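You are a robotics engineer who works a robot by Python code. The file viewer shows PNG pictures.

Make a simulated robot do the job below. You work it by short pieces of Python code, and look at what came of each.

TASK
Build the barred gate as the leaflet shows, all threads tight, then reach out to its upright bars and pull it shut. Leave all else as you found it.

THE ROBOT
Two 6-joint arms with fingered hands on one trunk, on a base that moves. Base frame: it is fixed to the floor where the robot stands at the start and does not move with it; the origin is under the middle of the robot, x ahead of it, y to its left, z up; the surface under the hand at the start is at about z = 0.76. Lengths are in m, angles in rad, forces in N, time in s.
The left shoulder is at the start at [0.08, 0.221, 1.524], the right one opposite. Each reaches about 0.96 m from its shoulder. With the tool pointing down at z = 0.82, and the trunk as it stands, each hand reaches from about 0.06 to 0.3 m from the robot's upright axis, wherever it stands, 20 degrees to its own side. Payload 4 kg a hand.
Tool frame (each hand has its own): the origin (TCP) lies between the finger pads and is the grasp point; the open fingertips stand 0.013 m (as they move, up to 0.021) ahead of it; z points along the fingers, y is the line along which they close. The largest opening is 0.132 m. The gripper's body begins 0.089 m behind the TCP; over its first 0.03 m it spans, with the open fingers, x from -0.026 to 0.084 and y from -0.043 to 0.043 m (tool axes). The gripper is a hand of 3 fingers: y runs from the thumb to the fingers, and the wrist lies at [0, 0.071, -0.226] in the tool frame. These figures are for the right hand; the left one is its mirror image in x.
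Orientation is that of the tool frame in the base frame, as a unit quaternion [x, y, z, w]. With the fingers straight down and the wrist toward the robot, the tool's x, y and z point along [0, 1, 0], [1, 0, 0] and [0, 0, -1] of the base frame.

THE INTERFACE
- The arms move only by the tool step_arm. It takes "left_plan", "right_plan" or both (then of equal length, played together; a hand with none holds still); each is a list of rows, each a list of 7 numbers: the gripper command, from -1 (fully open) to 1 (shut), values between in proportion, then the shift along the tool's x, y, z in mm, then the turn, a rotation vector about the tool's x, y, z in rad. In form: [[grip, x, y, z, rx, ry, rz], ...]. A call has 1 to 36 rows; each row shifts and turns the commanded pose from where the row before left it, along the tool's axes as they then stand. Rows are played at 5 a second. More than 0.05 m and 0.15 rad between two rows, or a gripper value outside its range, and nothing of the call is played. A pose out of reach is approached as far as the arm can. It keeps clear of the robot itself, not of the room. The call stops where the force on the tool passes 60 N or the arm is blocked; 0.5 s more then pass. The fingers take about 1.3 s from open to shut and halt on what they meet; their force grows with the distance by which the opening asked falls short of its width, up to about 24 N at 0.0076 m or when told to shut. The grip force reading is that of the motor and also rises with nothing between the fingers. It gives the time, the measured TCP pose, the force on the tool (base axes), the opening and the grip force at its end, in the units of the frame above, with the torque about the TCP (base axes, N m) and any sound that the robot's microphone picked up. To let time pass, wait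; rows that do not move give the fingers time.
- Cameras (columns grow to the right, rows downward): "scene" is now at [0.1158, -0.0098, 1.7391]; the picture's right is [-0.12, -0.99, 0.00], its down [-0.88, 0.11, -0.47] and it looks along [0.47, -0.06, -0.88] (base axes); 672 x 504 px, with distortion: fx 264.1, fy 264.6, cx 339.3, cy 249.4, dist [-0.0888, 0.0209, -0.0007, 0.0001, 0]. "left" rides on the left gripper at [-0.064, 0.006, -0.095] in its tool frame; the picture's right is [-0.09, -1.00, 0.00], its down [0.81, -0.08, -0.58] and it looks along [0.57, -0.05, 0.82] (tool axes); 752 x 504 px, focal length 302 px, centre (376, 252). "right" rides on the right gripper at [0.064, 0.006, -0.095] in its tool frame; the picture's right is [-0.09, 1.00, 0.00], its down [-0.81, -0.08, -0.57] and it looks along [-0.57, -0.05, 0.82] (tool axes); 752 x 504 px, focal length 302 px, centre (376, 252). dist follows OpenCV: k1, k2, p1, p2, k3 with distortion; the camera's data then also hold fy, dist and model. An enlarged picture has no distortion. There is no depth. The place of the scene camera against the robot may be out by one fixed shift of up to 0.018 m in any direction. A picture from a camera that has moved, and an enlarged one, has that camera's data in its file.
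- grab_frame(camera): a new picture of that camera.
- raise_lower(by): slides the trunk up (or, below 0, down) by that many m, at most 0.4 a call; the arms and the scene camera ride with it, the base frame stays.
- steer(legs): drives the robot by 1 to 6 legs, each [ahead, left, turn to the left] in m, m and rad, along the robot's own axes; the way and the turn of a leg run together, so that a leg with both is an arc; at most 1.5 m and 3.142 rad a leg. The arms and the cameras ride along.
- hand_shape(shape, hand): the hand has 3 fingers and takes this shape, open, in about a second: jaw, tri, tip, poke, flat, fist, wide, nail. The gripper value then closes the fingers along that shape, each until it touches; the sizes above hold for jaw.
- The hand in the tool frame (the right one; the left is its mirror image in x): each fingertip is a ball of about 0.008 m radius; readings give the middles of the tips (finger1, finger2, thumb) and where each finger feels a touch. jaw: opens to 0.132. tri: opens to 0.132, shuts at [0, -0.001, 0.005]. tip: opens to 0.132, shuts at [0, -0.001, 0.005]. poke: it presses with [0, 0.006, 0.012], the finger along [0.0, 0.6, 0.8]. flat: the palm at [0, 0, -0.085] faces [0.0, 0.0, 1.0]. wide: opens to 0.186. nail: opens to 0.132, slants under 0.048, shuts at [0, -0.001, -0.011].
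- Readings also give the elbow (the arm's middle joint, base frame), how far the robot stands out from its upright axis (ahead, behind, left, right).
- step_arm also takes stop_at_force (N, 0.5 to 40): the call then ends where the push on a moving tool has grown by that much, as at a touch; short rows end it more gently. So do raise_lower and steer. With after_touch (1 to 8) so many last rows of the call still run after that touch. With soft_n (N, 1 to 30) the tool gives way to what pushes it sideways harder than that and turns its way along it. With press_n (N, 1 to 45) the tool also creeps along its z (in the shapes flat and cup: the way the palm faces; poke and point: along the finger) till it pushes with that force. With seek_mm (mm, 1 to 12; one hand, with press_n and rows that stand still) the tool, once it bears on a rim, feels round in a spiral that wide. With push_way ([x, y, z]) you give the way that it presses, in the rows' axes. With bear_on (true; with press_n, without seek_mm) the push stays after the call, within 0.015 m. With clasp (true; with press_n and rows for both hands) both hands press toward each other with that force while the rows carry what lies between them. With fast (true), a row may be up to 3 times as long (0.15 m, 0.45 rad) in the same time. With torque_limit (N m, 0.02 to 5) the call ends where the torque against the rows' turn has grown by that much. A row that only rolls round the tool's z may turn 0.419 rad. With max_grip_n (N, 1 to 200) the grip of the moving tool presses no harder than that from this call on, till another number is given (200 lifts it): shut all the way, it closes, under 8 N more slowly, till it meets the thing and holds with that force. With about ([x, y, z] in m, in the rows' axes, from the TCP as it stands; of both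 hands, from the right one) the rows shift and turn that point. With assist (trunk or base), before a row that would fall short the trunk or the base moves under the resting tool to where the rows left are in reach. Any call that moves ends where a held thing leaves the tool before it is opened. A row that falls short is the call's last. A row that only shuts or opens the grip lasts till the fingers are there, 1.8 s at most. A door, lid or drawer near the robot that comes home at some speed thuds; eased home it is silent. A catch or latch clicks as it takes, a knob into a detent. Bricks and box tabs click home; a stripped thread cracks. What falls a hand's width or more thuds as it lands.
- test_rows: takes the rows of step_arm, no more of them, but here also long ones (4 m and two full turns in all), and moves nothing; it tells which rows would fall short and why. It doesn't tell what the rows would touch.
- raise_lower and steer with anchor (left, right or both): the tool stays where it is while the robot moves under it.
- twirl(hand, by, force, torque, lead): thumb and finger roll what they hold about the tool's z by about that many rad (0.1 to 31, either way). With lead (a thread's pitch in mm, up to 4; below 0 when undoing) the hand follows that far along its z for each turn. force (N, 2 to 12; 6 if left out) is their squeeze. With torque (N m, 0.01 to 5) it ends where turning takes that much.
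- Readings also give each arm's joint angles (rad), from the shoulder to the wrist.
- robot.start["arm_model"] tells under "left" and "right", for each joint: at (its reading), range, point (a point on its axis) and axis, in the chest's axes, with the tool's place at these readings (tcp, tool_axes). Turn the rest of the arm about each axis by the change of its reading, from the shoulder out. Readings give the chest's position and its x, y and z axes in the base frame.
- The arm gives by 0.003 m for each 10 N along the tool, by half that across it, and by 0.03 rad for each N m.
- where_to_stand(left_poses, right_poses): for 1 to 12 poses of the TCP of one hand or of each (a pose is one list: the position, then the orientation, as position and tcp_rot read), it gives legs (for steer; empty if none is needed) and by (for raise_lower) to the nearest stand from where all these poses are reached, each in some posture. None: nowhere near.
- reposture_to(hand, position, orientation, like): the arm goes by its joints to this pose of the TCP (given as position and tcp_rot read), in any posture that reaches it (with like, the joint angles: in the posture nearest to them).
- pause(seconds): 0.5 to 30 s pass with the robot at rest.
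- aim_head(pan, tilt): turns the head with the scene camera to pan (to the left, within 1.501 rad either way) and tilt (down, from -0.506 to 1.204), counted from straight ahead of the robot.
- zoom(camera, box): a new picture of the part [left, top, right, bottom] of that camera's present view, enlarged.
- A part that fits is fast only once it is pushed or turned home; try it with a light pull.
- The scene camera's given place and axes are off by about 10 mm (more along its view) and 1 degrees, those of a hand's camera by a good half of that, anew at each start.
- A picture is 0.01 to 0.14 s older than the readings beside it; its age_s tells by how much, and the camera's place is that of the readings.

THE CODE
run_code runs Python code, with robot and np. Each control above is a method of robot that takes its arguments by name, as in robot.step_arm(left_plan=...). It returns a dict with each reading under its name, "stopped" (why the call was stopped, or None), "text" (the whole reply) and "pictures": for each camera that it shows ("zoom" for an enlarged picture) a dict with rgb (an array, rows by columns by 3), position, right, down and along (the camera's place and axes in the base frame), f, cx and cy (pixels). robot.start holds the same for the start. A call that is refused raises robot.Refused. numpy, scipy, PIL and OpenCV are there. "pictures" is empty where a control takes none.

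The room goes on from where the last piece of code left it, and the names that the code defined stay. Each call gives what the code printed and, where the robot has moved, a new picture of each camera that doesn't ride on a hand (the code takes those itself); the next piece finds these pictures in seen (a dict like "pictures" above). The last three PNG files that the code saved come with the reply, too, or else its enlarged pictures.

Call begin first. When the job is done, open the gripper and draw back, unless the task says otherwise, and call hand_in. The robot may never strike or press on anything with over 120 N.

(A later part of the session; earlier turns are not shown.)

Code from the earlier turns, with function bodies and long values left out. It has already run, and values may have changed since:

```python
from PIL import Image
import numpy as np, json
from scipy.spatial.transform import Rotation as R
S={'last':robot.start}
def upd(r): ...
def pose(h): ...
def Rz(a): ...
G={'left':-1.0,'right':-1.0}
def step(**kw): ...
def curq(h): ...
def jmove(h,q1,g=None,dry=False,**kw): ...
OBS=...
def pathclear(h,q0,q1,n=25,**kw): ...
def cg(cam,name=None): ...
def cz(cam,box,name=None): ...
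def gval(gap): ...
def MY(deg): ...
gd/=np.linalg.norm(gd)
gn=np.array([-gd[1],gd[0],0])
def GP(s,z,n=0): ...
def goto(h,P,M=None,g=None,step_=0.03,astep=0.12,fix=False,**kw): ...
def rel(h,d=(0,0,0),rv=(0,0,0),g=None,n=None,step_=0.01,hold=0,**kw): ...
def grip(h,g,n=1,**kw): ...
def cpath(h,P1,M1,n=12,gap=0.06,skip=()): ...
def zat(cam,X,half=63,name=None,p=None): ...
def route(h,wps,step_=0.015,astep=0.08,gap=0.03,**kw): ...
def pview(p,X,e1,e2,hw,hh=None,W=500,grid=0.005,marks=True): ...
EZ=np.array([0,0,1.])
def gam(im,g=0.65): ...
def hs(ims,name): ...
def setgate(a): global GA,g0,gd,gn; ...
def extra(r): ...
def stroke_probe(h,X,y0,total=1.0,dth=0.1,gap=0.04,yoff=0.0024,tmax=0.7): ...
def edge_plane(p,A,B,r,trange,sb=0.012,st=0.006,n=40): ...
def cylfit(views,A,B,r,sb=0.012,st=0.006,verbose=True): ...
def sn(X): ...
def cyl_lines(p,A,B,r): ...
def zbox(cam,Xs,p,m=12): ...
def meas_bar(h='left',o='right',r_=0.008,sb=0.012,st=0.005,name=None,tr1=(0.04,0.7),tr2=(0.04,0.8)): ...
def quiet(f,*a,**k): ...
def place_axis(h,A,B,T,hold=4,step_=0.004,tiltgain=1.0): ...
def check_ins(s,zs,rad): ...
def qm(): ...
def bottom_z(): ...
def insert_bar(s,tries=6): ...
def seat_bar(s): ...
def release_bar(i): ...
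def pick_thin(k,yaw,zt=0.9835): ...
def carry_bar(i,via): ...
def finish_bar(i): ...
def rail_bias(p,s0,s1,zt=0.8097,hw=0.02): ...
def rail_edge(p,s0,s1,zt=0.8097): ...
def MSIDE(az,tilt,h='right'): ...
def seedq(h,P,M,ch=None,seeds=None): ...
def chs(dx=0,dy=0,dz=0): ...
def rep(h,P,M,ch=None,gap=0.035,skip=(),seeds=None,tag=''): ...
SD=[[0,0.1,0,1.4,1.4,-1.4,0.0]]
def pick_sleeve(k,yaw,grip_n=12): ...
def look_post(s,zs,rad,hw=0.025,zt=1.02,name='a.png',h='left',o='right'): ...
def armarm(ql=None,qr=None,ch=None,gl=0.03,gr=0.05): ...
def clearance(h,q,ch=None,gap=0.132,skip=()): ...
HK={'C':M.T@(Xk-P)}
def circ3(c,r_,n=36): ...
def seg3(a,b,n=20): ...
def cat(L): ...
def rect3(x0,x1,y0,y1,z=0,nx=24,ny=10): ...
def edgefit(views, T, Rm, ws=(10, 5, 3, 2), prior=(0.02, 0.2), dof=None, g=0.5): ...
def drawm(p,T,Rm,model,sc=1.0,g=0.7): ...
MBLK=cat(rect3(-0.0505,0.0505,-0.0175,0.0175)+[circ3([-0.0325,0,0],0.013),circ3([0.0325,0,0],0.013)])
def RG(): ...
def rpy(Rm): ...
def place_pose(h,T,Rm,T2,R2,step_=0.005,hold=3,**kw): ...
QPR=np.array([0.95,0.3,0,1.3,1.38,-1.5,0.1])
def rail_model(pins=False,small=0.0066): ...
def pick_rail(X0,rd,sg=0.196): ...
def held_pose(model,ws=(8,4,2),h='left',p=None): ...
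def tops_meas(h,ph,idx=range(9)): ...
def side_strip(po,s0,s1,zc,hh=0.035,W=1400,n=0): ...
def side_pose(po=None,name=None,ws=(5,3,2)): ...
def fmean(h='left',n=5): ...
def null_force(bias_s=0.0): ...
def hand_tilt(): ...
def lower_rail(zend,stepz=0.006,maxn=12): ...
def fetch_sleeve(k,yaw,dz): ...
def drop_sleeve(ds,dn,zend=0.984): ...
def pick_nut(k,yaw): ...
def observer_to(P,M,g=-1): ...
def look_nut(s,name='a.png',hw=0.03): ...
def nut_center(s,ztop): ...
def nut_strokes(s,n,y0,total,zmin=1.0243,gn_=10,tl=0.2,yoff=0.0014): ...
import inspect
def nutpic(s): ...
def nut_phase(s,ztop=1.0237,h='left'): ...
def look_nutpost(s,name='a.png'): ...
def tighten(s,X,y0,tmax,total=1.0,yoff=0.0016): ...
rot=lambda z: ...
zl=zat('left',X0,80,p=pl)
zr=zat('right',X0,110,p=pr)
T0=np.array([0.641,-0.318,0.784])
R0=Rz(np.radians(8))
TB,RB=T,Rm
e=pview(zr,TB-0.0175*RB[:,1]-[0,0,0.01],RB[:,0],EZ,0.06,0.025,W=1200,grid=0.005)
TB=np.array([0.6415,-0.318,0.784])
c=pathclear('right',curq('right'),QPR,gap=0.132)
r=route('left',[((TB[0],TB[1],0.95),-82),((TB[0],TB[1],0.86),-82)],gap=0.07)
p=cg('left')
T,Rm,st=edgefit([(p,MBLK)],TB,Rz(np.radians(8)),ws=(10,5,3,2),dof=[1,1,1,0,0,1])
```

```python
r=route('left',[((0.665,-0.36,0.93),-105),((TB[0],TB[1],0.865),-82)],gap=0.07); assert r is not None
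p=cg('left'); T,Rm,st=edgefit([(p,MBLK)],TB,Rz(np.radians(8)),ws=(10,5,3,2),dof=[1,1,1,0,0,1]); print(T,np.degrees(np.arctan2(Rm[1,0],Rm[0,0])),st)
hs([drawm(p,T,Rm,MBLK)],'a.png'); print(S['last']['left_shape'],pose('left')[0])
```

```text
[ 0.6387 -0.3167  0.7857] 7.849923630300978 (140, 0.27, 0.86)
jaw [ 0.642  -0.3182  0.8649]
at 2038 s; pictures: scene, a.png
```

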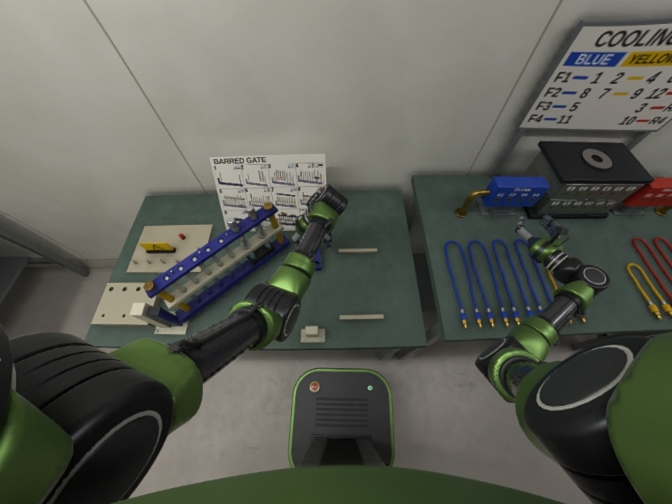

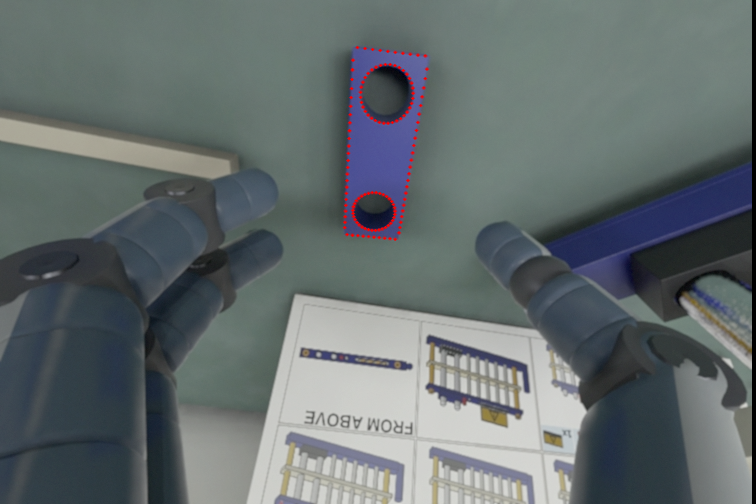

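```python
yb=np.degrees(np.arctan2(Rm[1,0],Rm[0,0])); M=MY(-90+yb); TBm,RBm=T.copy(),Rm.copy(); TBm[2]=0.7845
tgt=TBm.copy(); tgt[2]=0.7805; print(cpath('left',tgt,M,gap=0.06,skip=('blueblk',)))
r=grip('left',gval(0.058))
r=goto('left',tgt+[0,0,0.03],M,step_=0.01)
p=cg('left'); T,Rm,st=edgefit([(p,MBLK)],TBm,RBm,ws=(5,3,2),dof=[1,1,1,0,0,1]); print(T,np.degrees(np.arctan2(Rm[1,0],Rm[0,0])),st)
tgt[:2]=T[:2]
r=goto('left',tgt,M,step_=0.004,stop_at_force=3); print(pose('left')[0],r['left_force'],r['stopped'])
r=goto('left',tgt,M); r=grip('left',1,max_grip_n=16); r=grip('left',1,n=3); print('grip',pose('left')[0],r['left_finger_gap'],r['left_grasp_force'],r['left_force'],r['left_fingertips'])
P,M=pose('left'); HK['C']=M.T@(T-P); HK['R']=M.T@Rm
T,Rm,p=held_pose(MBLK)
r=rel('left',[0,0,0.012],step_=0.003); r=rel('left',[0,0,0.05],step_=0.012); print(r['left_force'],r['left_finger_gap'])
T,Rm,p=held_pose(MBLK); hs([drawm(p,T,Rm,MBLK)],'a.png'); print(HK)
```

```text
(np.float64(0.0), (np.float64(0.005499454720922725), 'table'), array([-0.3333,  0.5541,  0.    ,  0.7171, -0.613 , -1.6175, -1.0302]))
[ 0.6396 -0.3167  0.7855] 7.883554524720412 (140, 0.43, 0.79)
[ 0.6413 -0.3162  0.7803] [0.4, 0.5, 0.9] None
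grip [ 0.6377 -0.3166  0.7784] 0.0315 15.8 [-0.2, 1.1, -0.1] [[-0.0119, 0.0232, 0.0063], [0.0122, 0.0239, 0.0052], [0.0006, -0.0242, 0.0033]]
held: s,n [ 458.7257 -129.3386] z 0.7846 rpy [ 0.202   1.2122 52.5993] (140, 0.28, 0.81) in hand [ 1.0514 -1.0499  0.9707]
[0.7, -0.5, -1.6] 0.0315
held: s,n [ 457.4178 -130.6029] z 0.8481 rpy [ 0.633   1.1577 52.4684] (140, 0.26, 0.89) in hand [ 1.3992 -0.8159  1.1023]
{'C': array([-0.0012, -0.0009, -0.0059]), 'R': array([[ 0.9997,  0.0194,  0.014 ],
       [ 0.0191, -0.9995,  0.0246],
       [ 0.0145, -0.0243, -0.9996]])}
at 2049 s; pictures: scene, a.png
```

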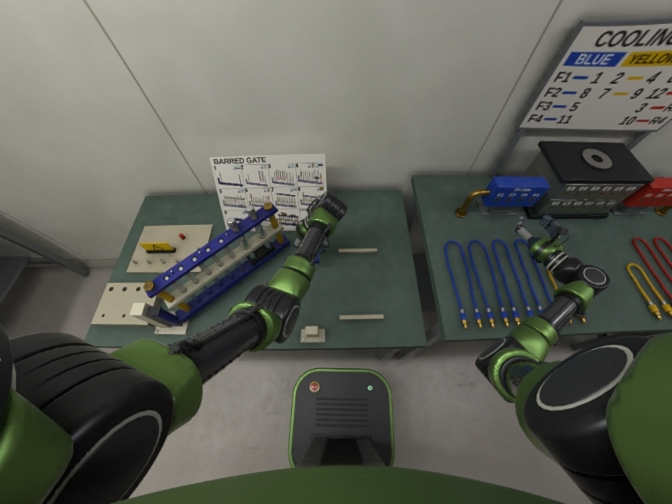

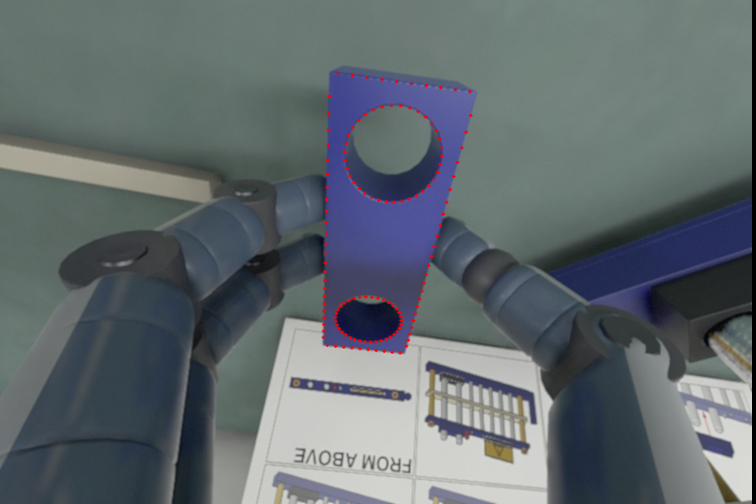

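```python
r=route('left',[((0.65,-0.35,0.90),-105),((0.66,-0.36,0.99),-130)],gap=0.035); assert r is not None
r=upd(robot.raise_lower(by=0.135)); print(extra(r),r['stopped'],pose('left')[0],r['left_finger_gap'])
assert pose('left')[0][2]>1.115
r=upd(robot.steer(legs=[[-0.03,0.17,0]])); print(extra(r),r['stopped'],pose('left')[0],pose('right')[0],r['left_finger_gap'])
r=route('left',[(GP(0.3125,1.12),-135.5)],gap=0.035); assert r is not None
for z in (1.12,1.027): rep('left',GP(0.3125,z),MY(-135.5),gap=0.06,skip=('B6','B7','toprail'))
ql,_=seedq('left',GP(0.3125,1.027),MY(-135.5))
for az,tl,P in [(45,6,GP(0.3125,1.02,-0.15)),(45,0,GP(0.3125,1.0,-0.16)),(45,6,GP(0.3125,1.01,-0.16))]:
    q=rep('right',P,MSIDE(az,tl),gap=0.132,seeds=SD,tag=str(az)); print(armarm(ql=ql,qr=q,gl=0.06,gr=0.132))
```

```text
[] None [ 0.6609 -0.3618  1.1245] 0.033
[] None [ 0.6287 -0.1917  1.1246] [ 0.6248 -0.8482  1.1553] 0.0325
    left [ 0.629 -0.12   1.12 ] [-0.27  0.36  0.    1.63 -0.58 -1.58 -2.24] 0.0 0.111 ('post2', 0)
    left [ 0.629 -0.12   1.027] [-0.27  0.31  0.    1.42 -0.6  -1.37 -2.1 ] 0.0 0.067 ('B5', 1)
   45 right [ 0.522 -0.225  1.02 ] [-0.16 -0.08  0.    1.29  1.58 -1.31 -0.29] 0.0 0.116 ('toprail', 1)
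(0.091, [3, 0])
   45 right [ 0.515 -0.232  1.   ] [-0.13 -0.03  0.    1.09  1.69 -1.37 -0.53] 0.0 0.118 ('stop', 17)
(0.104, [3, 0])
   45 right [ 0.515 -0.232  1.01 ] [-0.14 -0.09  0.    1.26  1.58 -1.33 -0.32] 0.0 0.125 ('toprail', 0)
(0.101, [3, 0])
at 2058 s; pictures: scene
```

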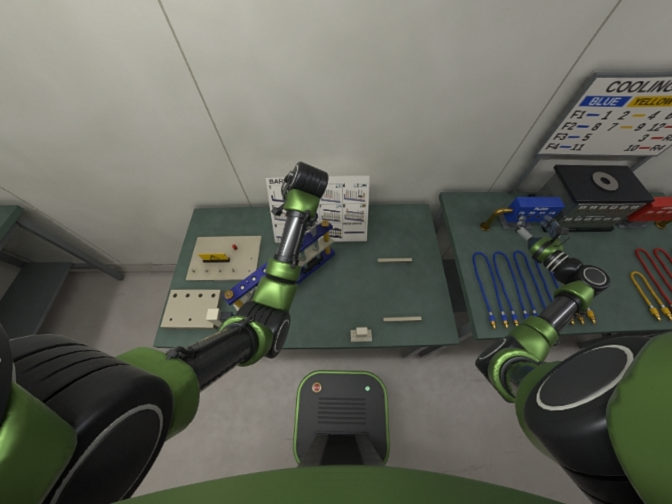

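```python
r=observer_to(GP(0.3125,1.02,-0.15),MSIDE(45,3)); print(extra(r))
r=route('left',[(GP(0.3125,1.12,0.045),-135.5)],gap=0.035); assert r is not None
ph=cg('left'); o=tops_meas('left',ph,range(2,9))
T,Rm,p=held_pose(MBLK,p=ph)
hs([drawm(ph,T,Rm,MBLK),gam(cg('right')['rgb'],0.8)],'a.png')
```

```text
right [ 0.522 -0.225  1.02 ] [-0.15 -0.07  0.    1.23  1.63 -1.32 -0.37] 0.0 0.115 ('toprail', 1)
(np.float64(0.11331861761479241), 'toprail', 2) (0.138, [0, 0])
path n 19 min [ 0.5218 -0.8463  1.02  ] max [ 0.6807 -0.225   1.1592]
[]
   6 ds,dn [-1.1 -1.4] dia 19.7 8.3 2.55
   7 ds,dn [-3.   1.1] dia 18.9 2.9 4.86
   8 ds,dn [-3.7  1.5] dia 7.0 1.6 0.78
held: s,n [313.0885  47.2613] z 1.1264 rpy [ 0.4218  0.5267 -1.2561] (140, 0.23, 0.93) in hand [ 0.3437 -0.9938  1.013 ]
at 2065 s; pictures: scene, a.png
```

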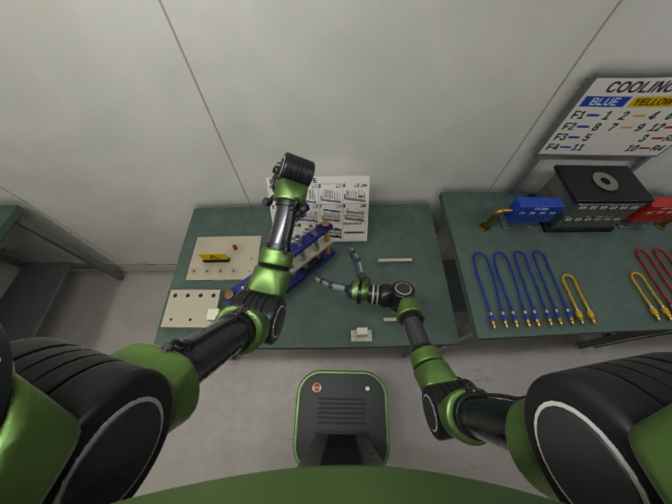

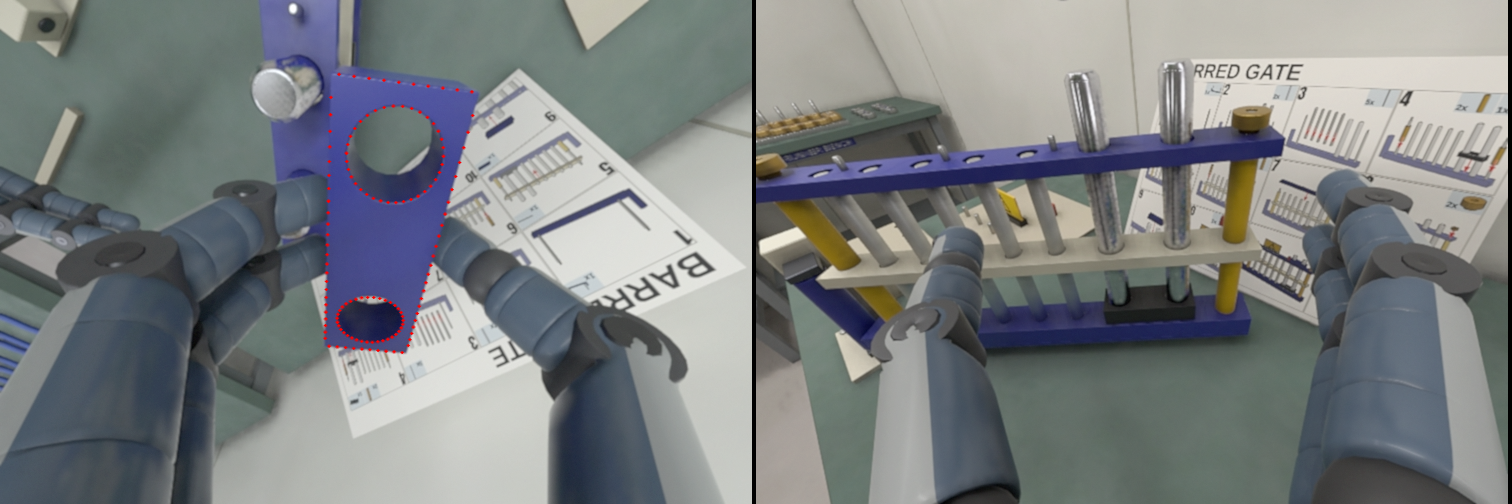

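```python
setgate(np.radians(-45.9))
r=place_pose('left',T,Rm,GP(0.3125,1.115),RG(),step_=0.008)
T,Rm,p=held_pose(MBLK,ws=(4,2))
r=place_pose('left',T,Rm,GP(0.3125,1.091),RG(),step_=0.004,stop_at_force=3); print(r['stopped'],r['left_force'])
def look_blk(name='a.png',zt=1.0615):
    T,Rm,p=held_pose(MBLK,ws=(4,2)); po=cg('right')
    z1=zat('left',GP(0.28,zt+0.012),110,p=p); z2=zat('left',GP(0.345,zt+0.012),90,p=p)
    sv=side_strip(po,0.25,0.375,zt+0.005,hh=0.03,W=1000)
    a=gam(pview(z1,GP(0.28,zt),-gn,-gd,0.025,0.025,W=480),0.7)
    hs([gam(sv,0.8),a],name); hs([gam(z1['rgb'],0.7),gam(z2['rgb'],0.7)],'b.png'); return T,Rm,p,po
T,Rm,p,po=look_blk()
```

```text
held: s,n [312.6068  -1.5655] z 1.1138 rpy [0.0442 0.3357 0.2227] (140, 0.2, 0.93) in hand [ 0.398  -0.98    1.0098]
None [0.0, 0.6, -0.1]
held: s,n [312.6705   0.3723] z 1.0926 rpy [0.1099 0.2743 0.1539] (140, 0.19, 0.95) in hand [ 0.5236 -1.0683  1.0791]
at 2069 s; pictures: scene, a.png, b.png
```

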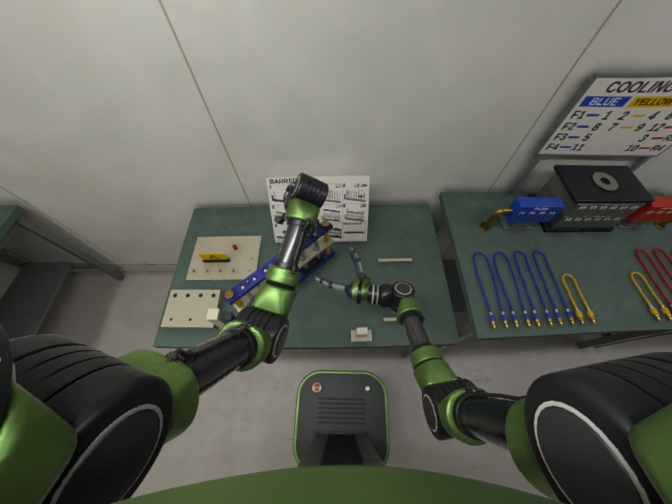

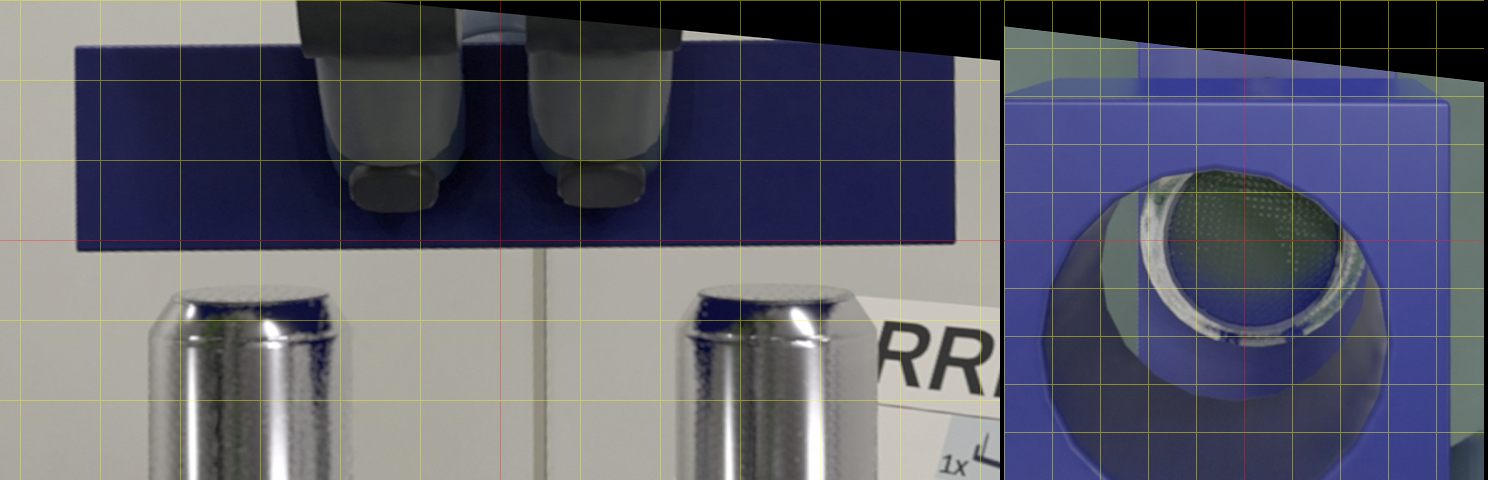

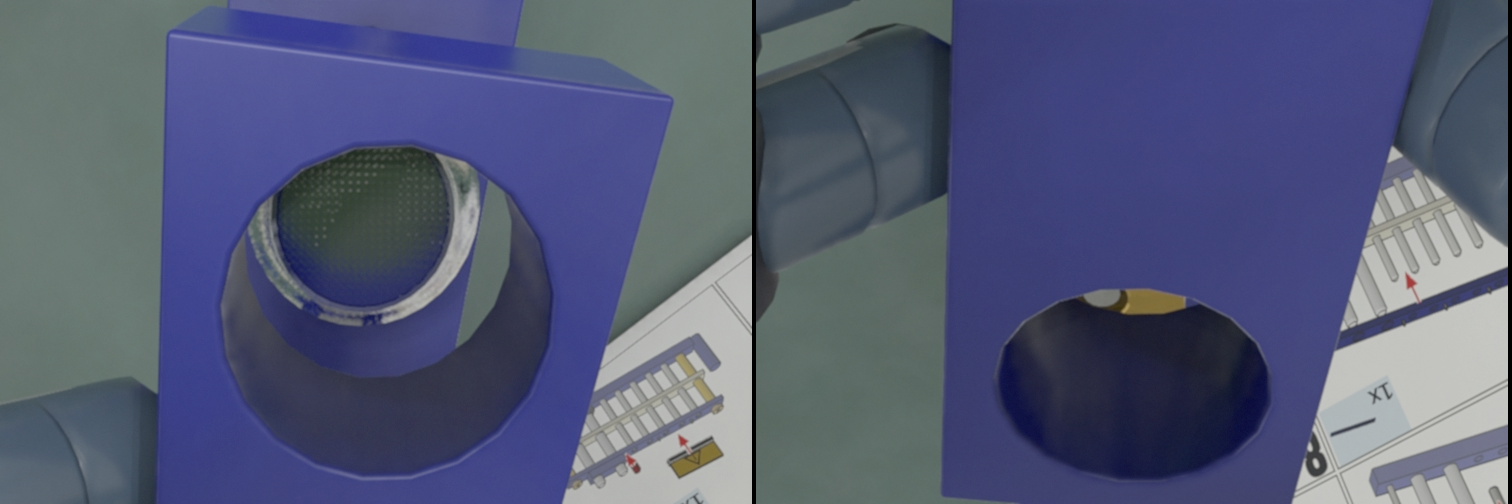

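```python
r=place_pose('left',T,Rm,GP(0.3127,1.088,-0.001),RG(),step_=0.002); 
r=rel('left',[0,0,-0.016],step_=0.002,stop_at_force=3); print(pose('left')[0],r['left_force'],r['left_moment'],extra(r))
T,Rm,p,po=look_blk(zt=1.05)
```

```text
[ 0.6262 -0.1218  1.0737] [-1.6, 0.5, -1.4] [0.01, 0.02, 0.03] ["stopped in row 5 (left hand): the force on the tool changed by as much as was asked; the commanded pose now lies on the row's line, as far along as the tool got"]
held: s,n [311.2834  -0.457 ] z 1.0809 rpy [-0.1109 -0.4317 -0.1698] (139, 0.25, 0.85) in hand [ 0.4772 -0.8154  0.6812]
at 2072 s; pictures: scene, a.png, b.png
```

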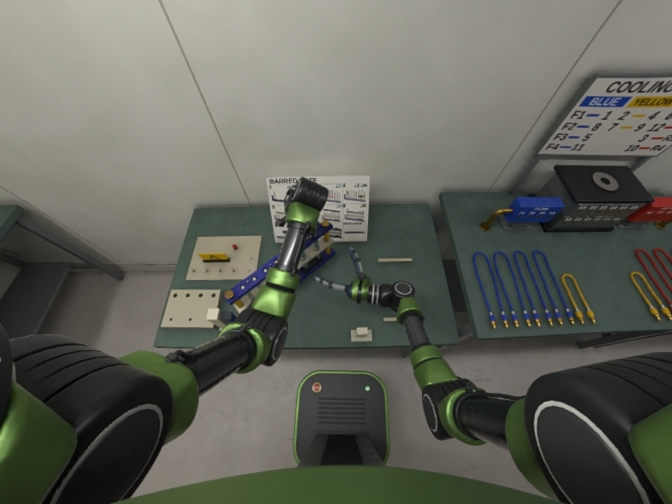

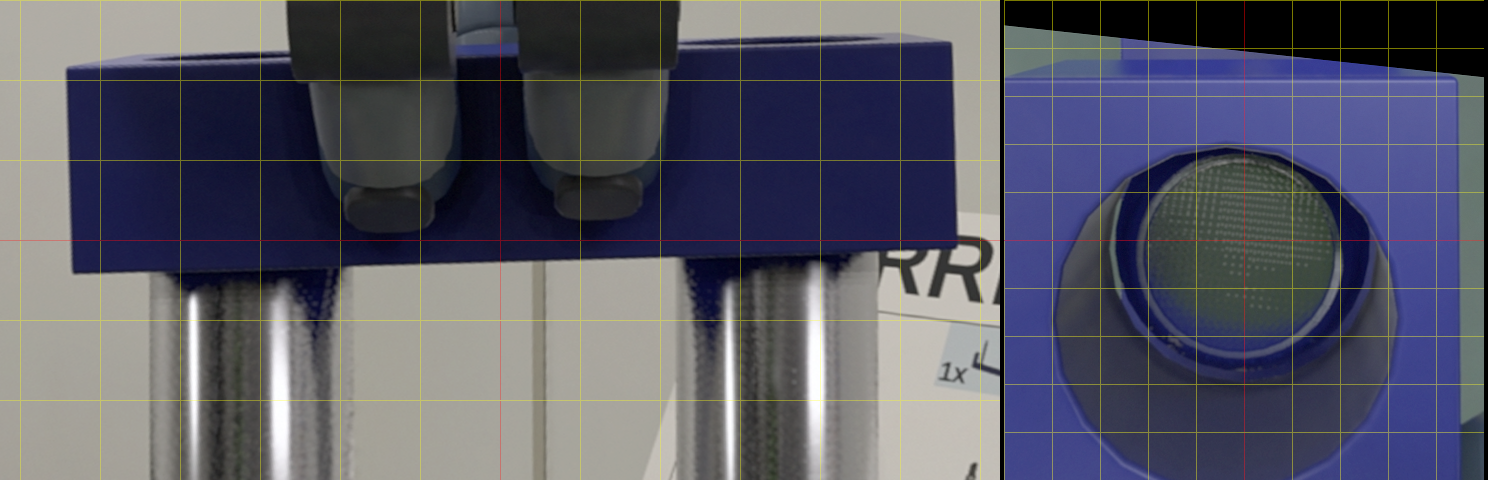

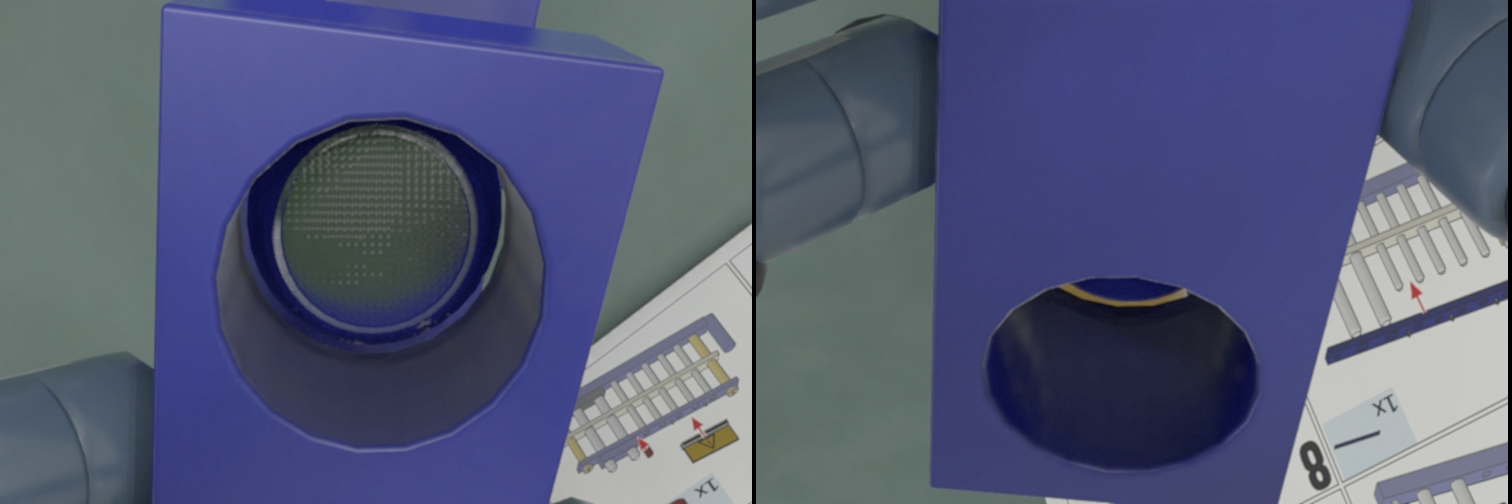

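```python
def turn_about(h,Xc,rv,d=(0,0,0),n=2,hold=2,**kw):
    P,M=pose(h); dR=R.from_rotvec(rv).as_matrix(); P2=Xc+dR@(P-Xc)+np.array(d)
    return rel(h,P2-P,rv,n=n,hold=hold,**kw)
r=turn_about('left',T-[0,0,0.02],gn*np.radians(1.5),d=-0.0003*gd); print(r['left_force'],r['left_moment'])
r=rel('left',[0,0,-0.018],step_=0.002,stop_at_force=3); print(pose('left')[0],r['left_force'],r['left_moment'],extra(r))
T,Rm,p,po=look_blk(zt=1.04)
```

```text
[-2.0, 2.3, -2.4] [-0.01, 0.01, 0.01]
[ 0.6253 -0.1218  1.0583] [-0.4, 1.0, -1.0] [0.0, 0.02, 0.03] []
held: s,n [311.7936  -0.5885] z 1.0638 rpy [-0.1905  1.4778 -0.2406] (140, 0.25, 0.87) in hand [ 0.5241 -1.2816  0.848 ]
at 2075 s; pictures: scene, a.png, b.png
```

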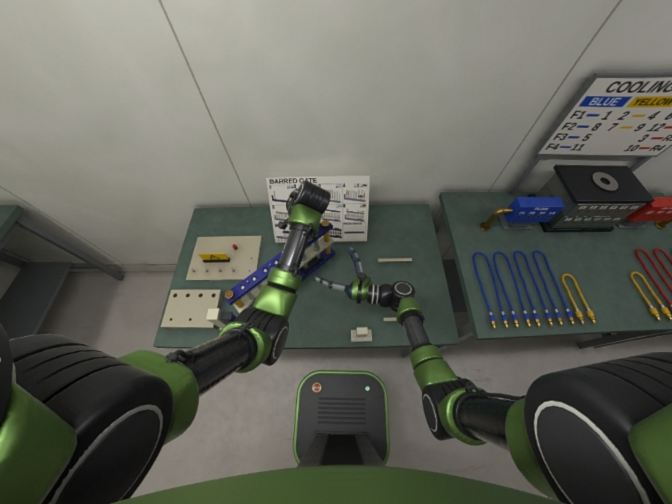

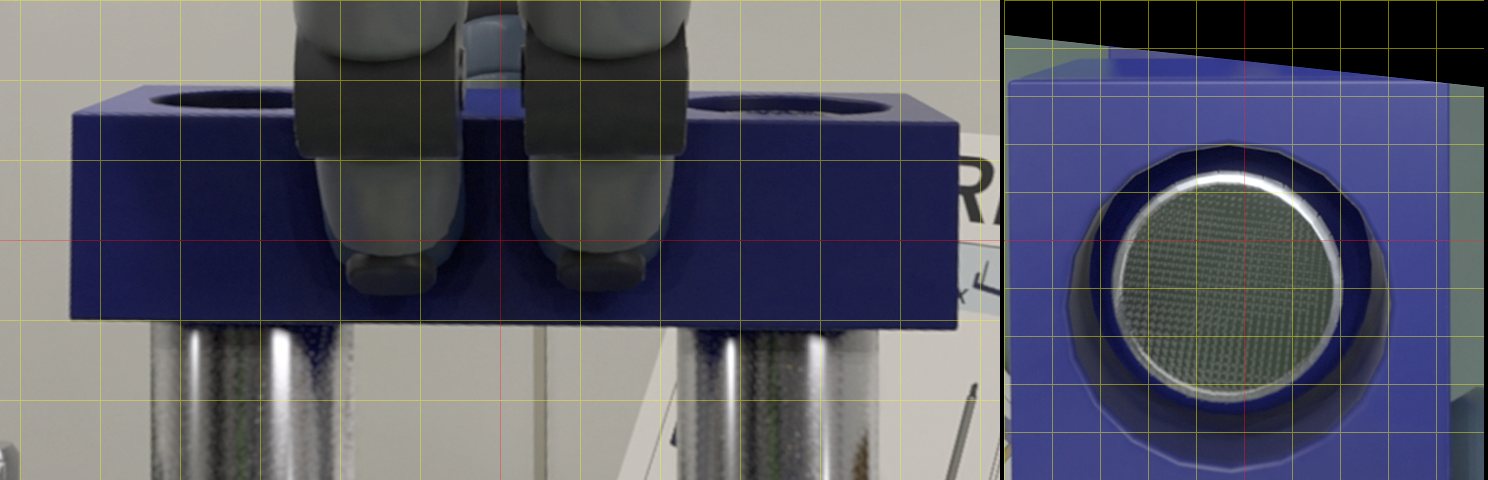

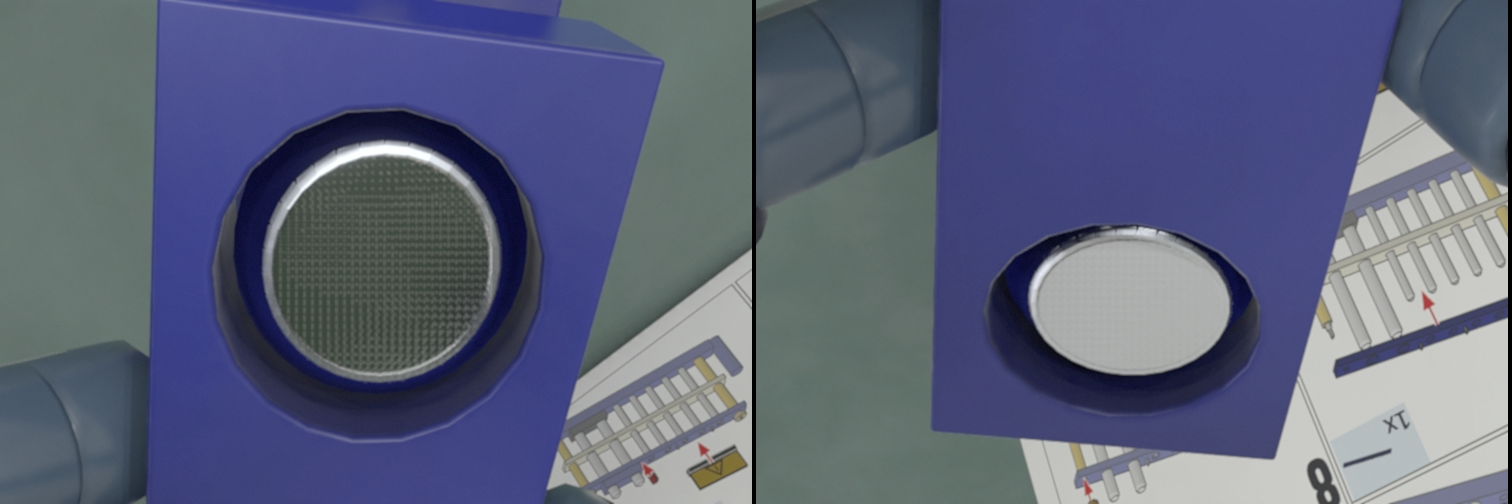

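```python
r=turn_about('left',T-[0,0,0.012],gn*np.radians(-0.4),n=1,hold=1)
r=rel('left',[0,0,-0.034],step_=0.002,stop_at_force=4); print(pose('left')[0],r['left_force'],r['left_moment'],extra(r))
T,Rm,p,po=look_blk(zt=1.015)
```

```text
[ 0.6252 -0.1216  1.0275] [-1.7, 2.6, 0.4] [0.05, -0.02, 0.0] ['heard: snap', "stopped in row 17 (left hand): the force on the tool changed by as much as was asked; the commanded pose now lies on the row's line, as far along as the tool got"]
held: s,n [311.6139  -0.2296] z 1.0332 rpy [-0.956   1.0722  0.1001] (137, 0.26, 0.77) in hand [-0.3157 -1.3458  0.6137]
at 2080 s; pictures: scene, a.png, b.png
```

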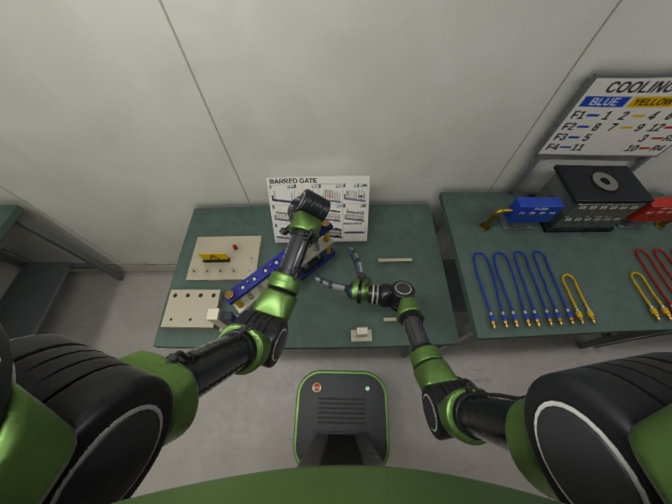

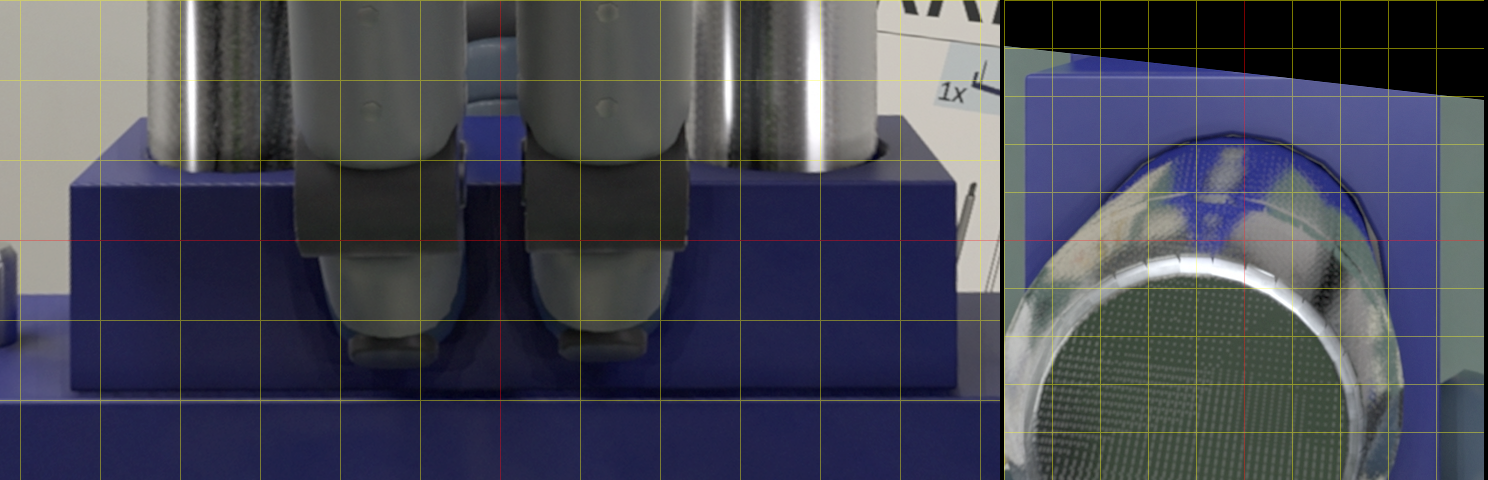

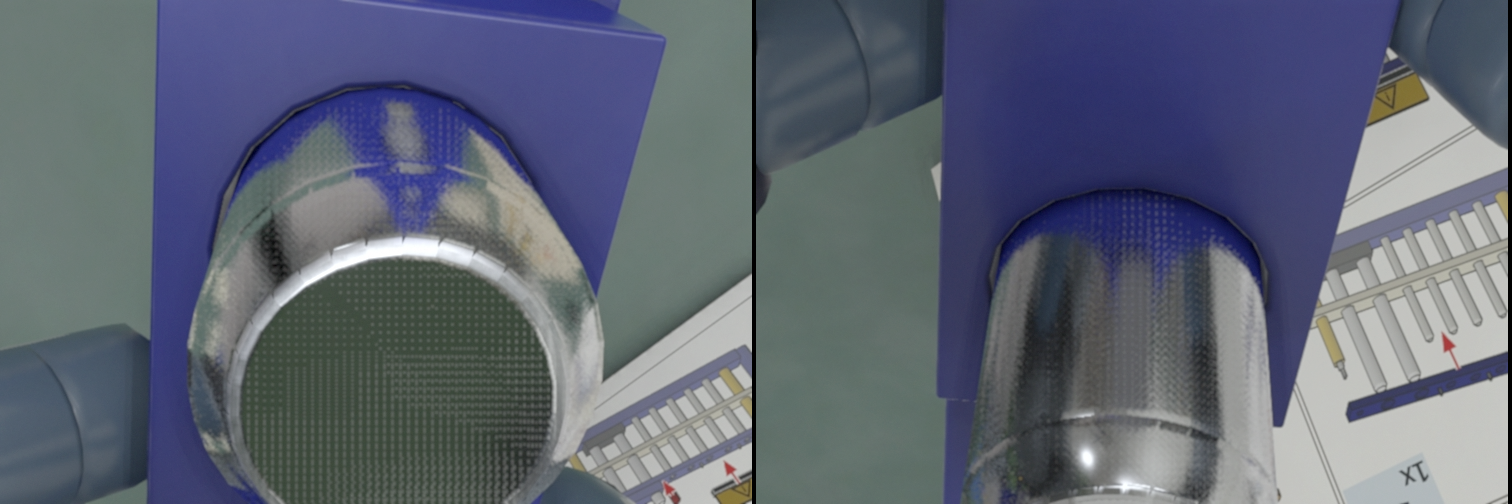

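```python
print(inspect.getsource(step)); print([ (k,type(v).__name__) for k,v in S.items()]); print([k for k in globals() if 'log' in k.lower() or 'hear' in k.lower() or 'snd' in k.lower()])
r=rel('left',[0,0,0.003],step_=0.0005,stop_at_force=3.5); print('pull',pose('left')[0],r['left_force'],extra(r))
T,Rm,p=held_pose(MBLK,ws=(4,2)); s1=side_strip(cg('right'),0.25,0.375,1.02,hh=0.02,W=1000)
r=rel('left',[0,0,-0.005],step_=0.0005,stop_at_force=9); print('push',pose('left')[0],r['left_force'],extra(r))
r=grip('left',gval(0.056)); r=rel('left',[0,0,0.07],step_=0.008,stop_at_force=5); print(r['left_force'],extra(r))
s2=side_strip(cg('right'),0.25,0.375,1.02,hh=0.02,W=1000)
Image.fromarray(np.vstack([gam(s1,0.7),gam(s2,0.7)])).save('a.png')
```

```text
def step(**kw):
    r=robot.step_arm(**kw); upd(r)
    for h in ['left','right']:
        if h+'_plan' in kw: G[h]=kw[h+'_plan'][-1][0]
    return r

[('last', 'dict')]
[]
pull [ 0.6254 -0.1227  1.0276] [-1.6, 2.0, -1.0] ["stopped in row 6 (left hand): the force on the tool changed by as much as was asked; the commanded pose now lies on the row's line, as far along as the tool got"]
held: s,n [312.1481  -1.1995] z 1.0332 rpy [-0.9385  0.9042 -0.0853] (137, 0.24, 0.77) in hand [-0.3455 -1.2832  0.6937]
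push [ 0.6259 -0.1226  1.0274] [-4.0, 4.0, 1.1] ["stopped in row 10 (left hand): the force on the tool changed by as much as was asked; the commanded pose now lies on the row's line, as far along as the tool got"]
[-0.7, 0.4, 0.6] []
at 2090 s; pictures: scene, a.png
```

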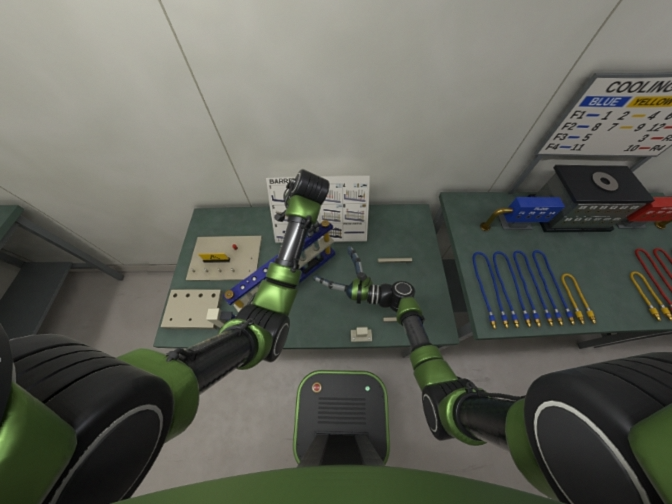

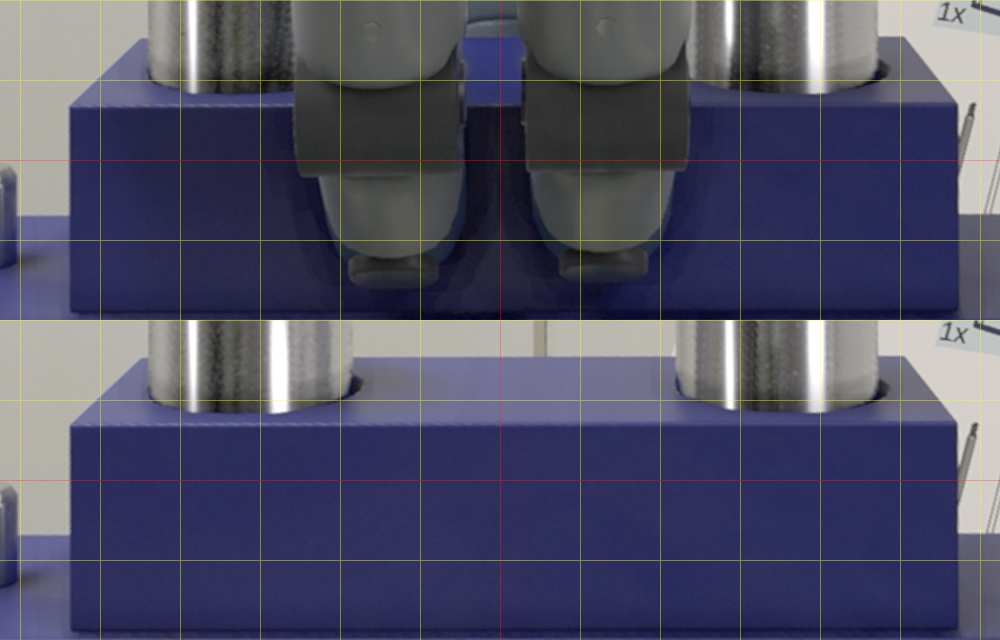

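```python
SND=[]
def step(**kw):
    r=robot.step_arm(**kw); upd(r)
    for h in ['left','right']:
        if h+'_plan' in kw: G[h]=kw[h+'_plan'][-1][0]
    for l in r['text'].split('\n'):
        if l.startswith('heard'): SND.append((r['t'],l)); print('   SOUND',r['t'],l)
    return r
OBS['blueblk']=(GP(0.275,1.021),GP(0.35,1.021),0.02)
r=route('left',[(GP(0.3125,1.11),-135.9),(GP(0.18,1.11),-135.9),(GP(0.18,1.075),-135.9)],gap=0.06); assert r is not None
ph=cg('left'); o=tops_meas('left',ph,range(1,7))
r=upd(robot.hand_shape(shape='poke',hand='left')); print(r['left_fingertips'],r['left_finger_gap'],pose('left')[0])
hs([gam(cg('left')['rgb'],0.8),gam(cg('right')['rgb'],0.8)],'a.png'); print(G)
```

```text
3 ds,dn [-1.8  0. ] dia 9.6 11.1 1.22
   4 ds,dn [-1.4 -0. ] dia 10.1 9.7 0.2
   5 ds,dn [-1.2 -0.1] dia 10.2 9.5 0.22
   6 ds,dn [-2.2  0.1] dia 19.8 8.2 1.14
[[-0.0116, 0.0142, -0.0201], [0.0121, 0.015, -0.0204], [-0.0004, 0.0262, -0.0118]] 0.0 [ 0.5351 -0.0267  1.0742]
{'left': 0.1515151515151515, 'right': -1.0}
at 2095 s; pictures: scene, a.png
```

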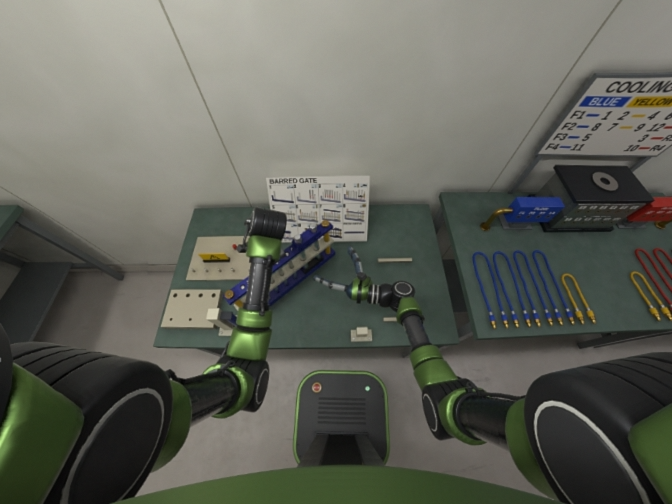

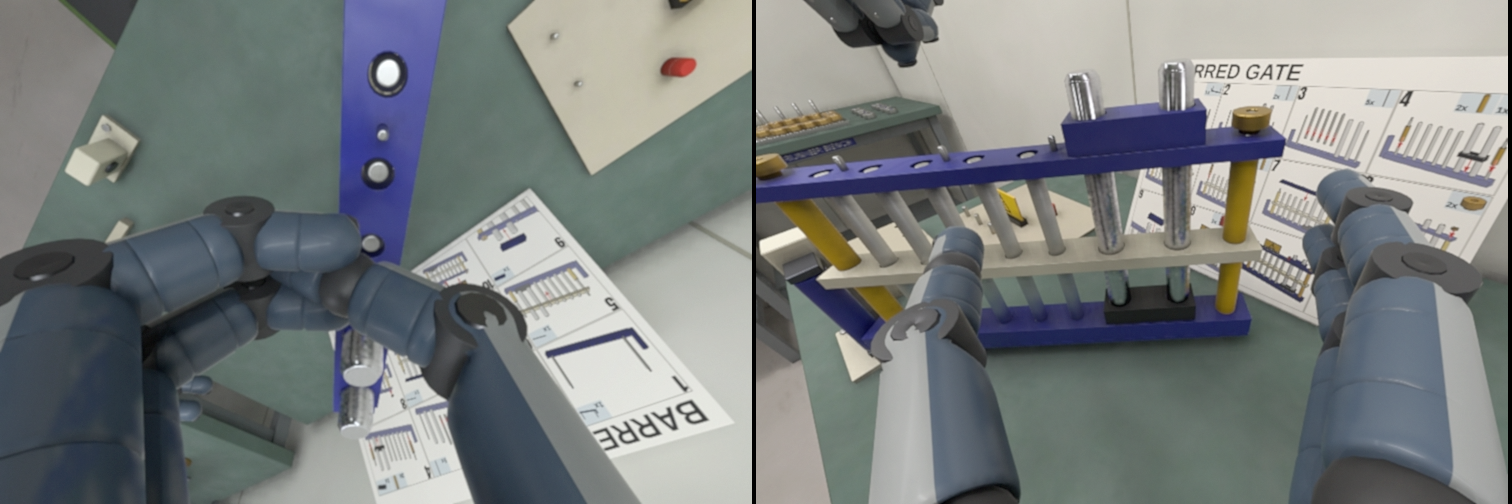

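```python
r=upd(robot.pause(seconds=1.0)); print(r['left_fingertips'],r['left_finger_gap'],r['left_shape'],r['left_grasp_force'])
r=grip('left',-1,n=2); print(r['left_fingertips'],r['left_finger_gap'],r['left_shape'],r['left_grasp_force'])
po=cg('right'); hs([gam(cg('left')['rgb'],0.8),gam(cz('right',[20,0,290,181])['rgb'],0.7)],'a.png')
```

```text
[[-0.0123, 0.0146, -0.0211], [0.0123, 0.0141, -0.0209], [-0.0001, 0.0256, -0.013]] 0.0 poke 0.1
[[-0.0123, 0.0146, -0.0211], [0.0123, 0.0141, -0.0209], [-0.0001, 0.0256, -0.013]] 0.0 poke 0.1
at 2097 s; pictures: scene, a.png
```

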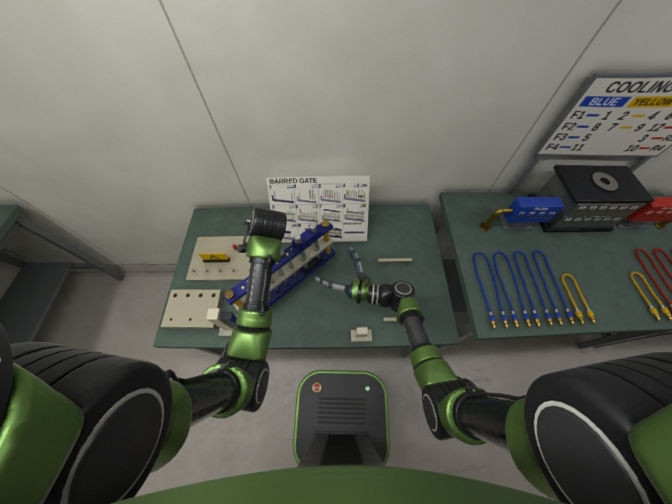

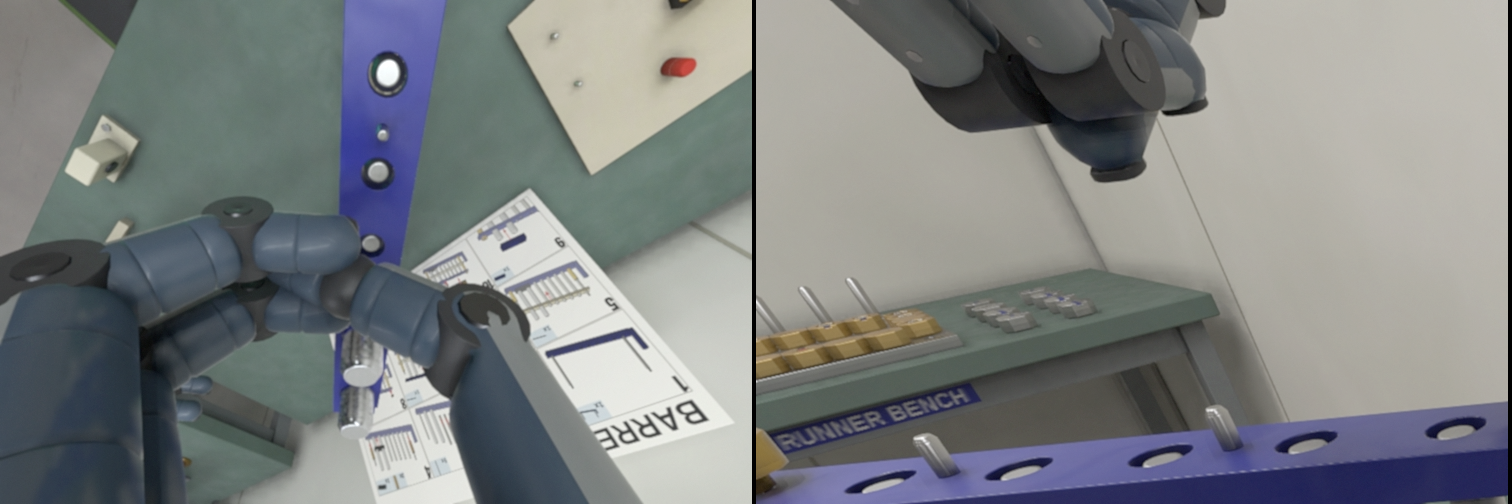

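```python
r=grip('left',1,n=3); print(r['left_fingertips'],r['left_finger_gap'],r['left_shape'],r['left_grasp_force'],extra(r))
r=upd(robot.hand_shape(shape='jaw',hand='left')); G['left']=-1; print(r['left_fingertips'],r['left_finger_gap'],extra(r))
hs([gam(cg('left')['rgb'],0.8),gam(cg('right')['rgb'],0.8)],'a.png')
```

```text
[[-0.0123, 0.0146, -0.0211], [0.0123, 0.0141, -0.0209], [-0.0001, 0.0256, -0.013]] 0.0 poke 0.1 []
[[-0.0123, 0.0674, 0.007], [0.0122, 0.0718, 0.0066], [0.0004, -0.0696, 0.0066]] 0.1301 []
at 2098 s; pictures: scene, a.png
```

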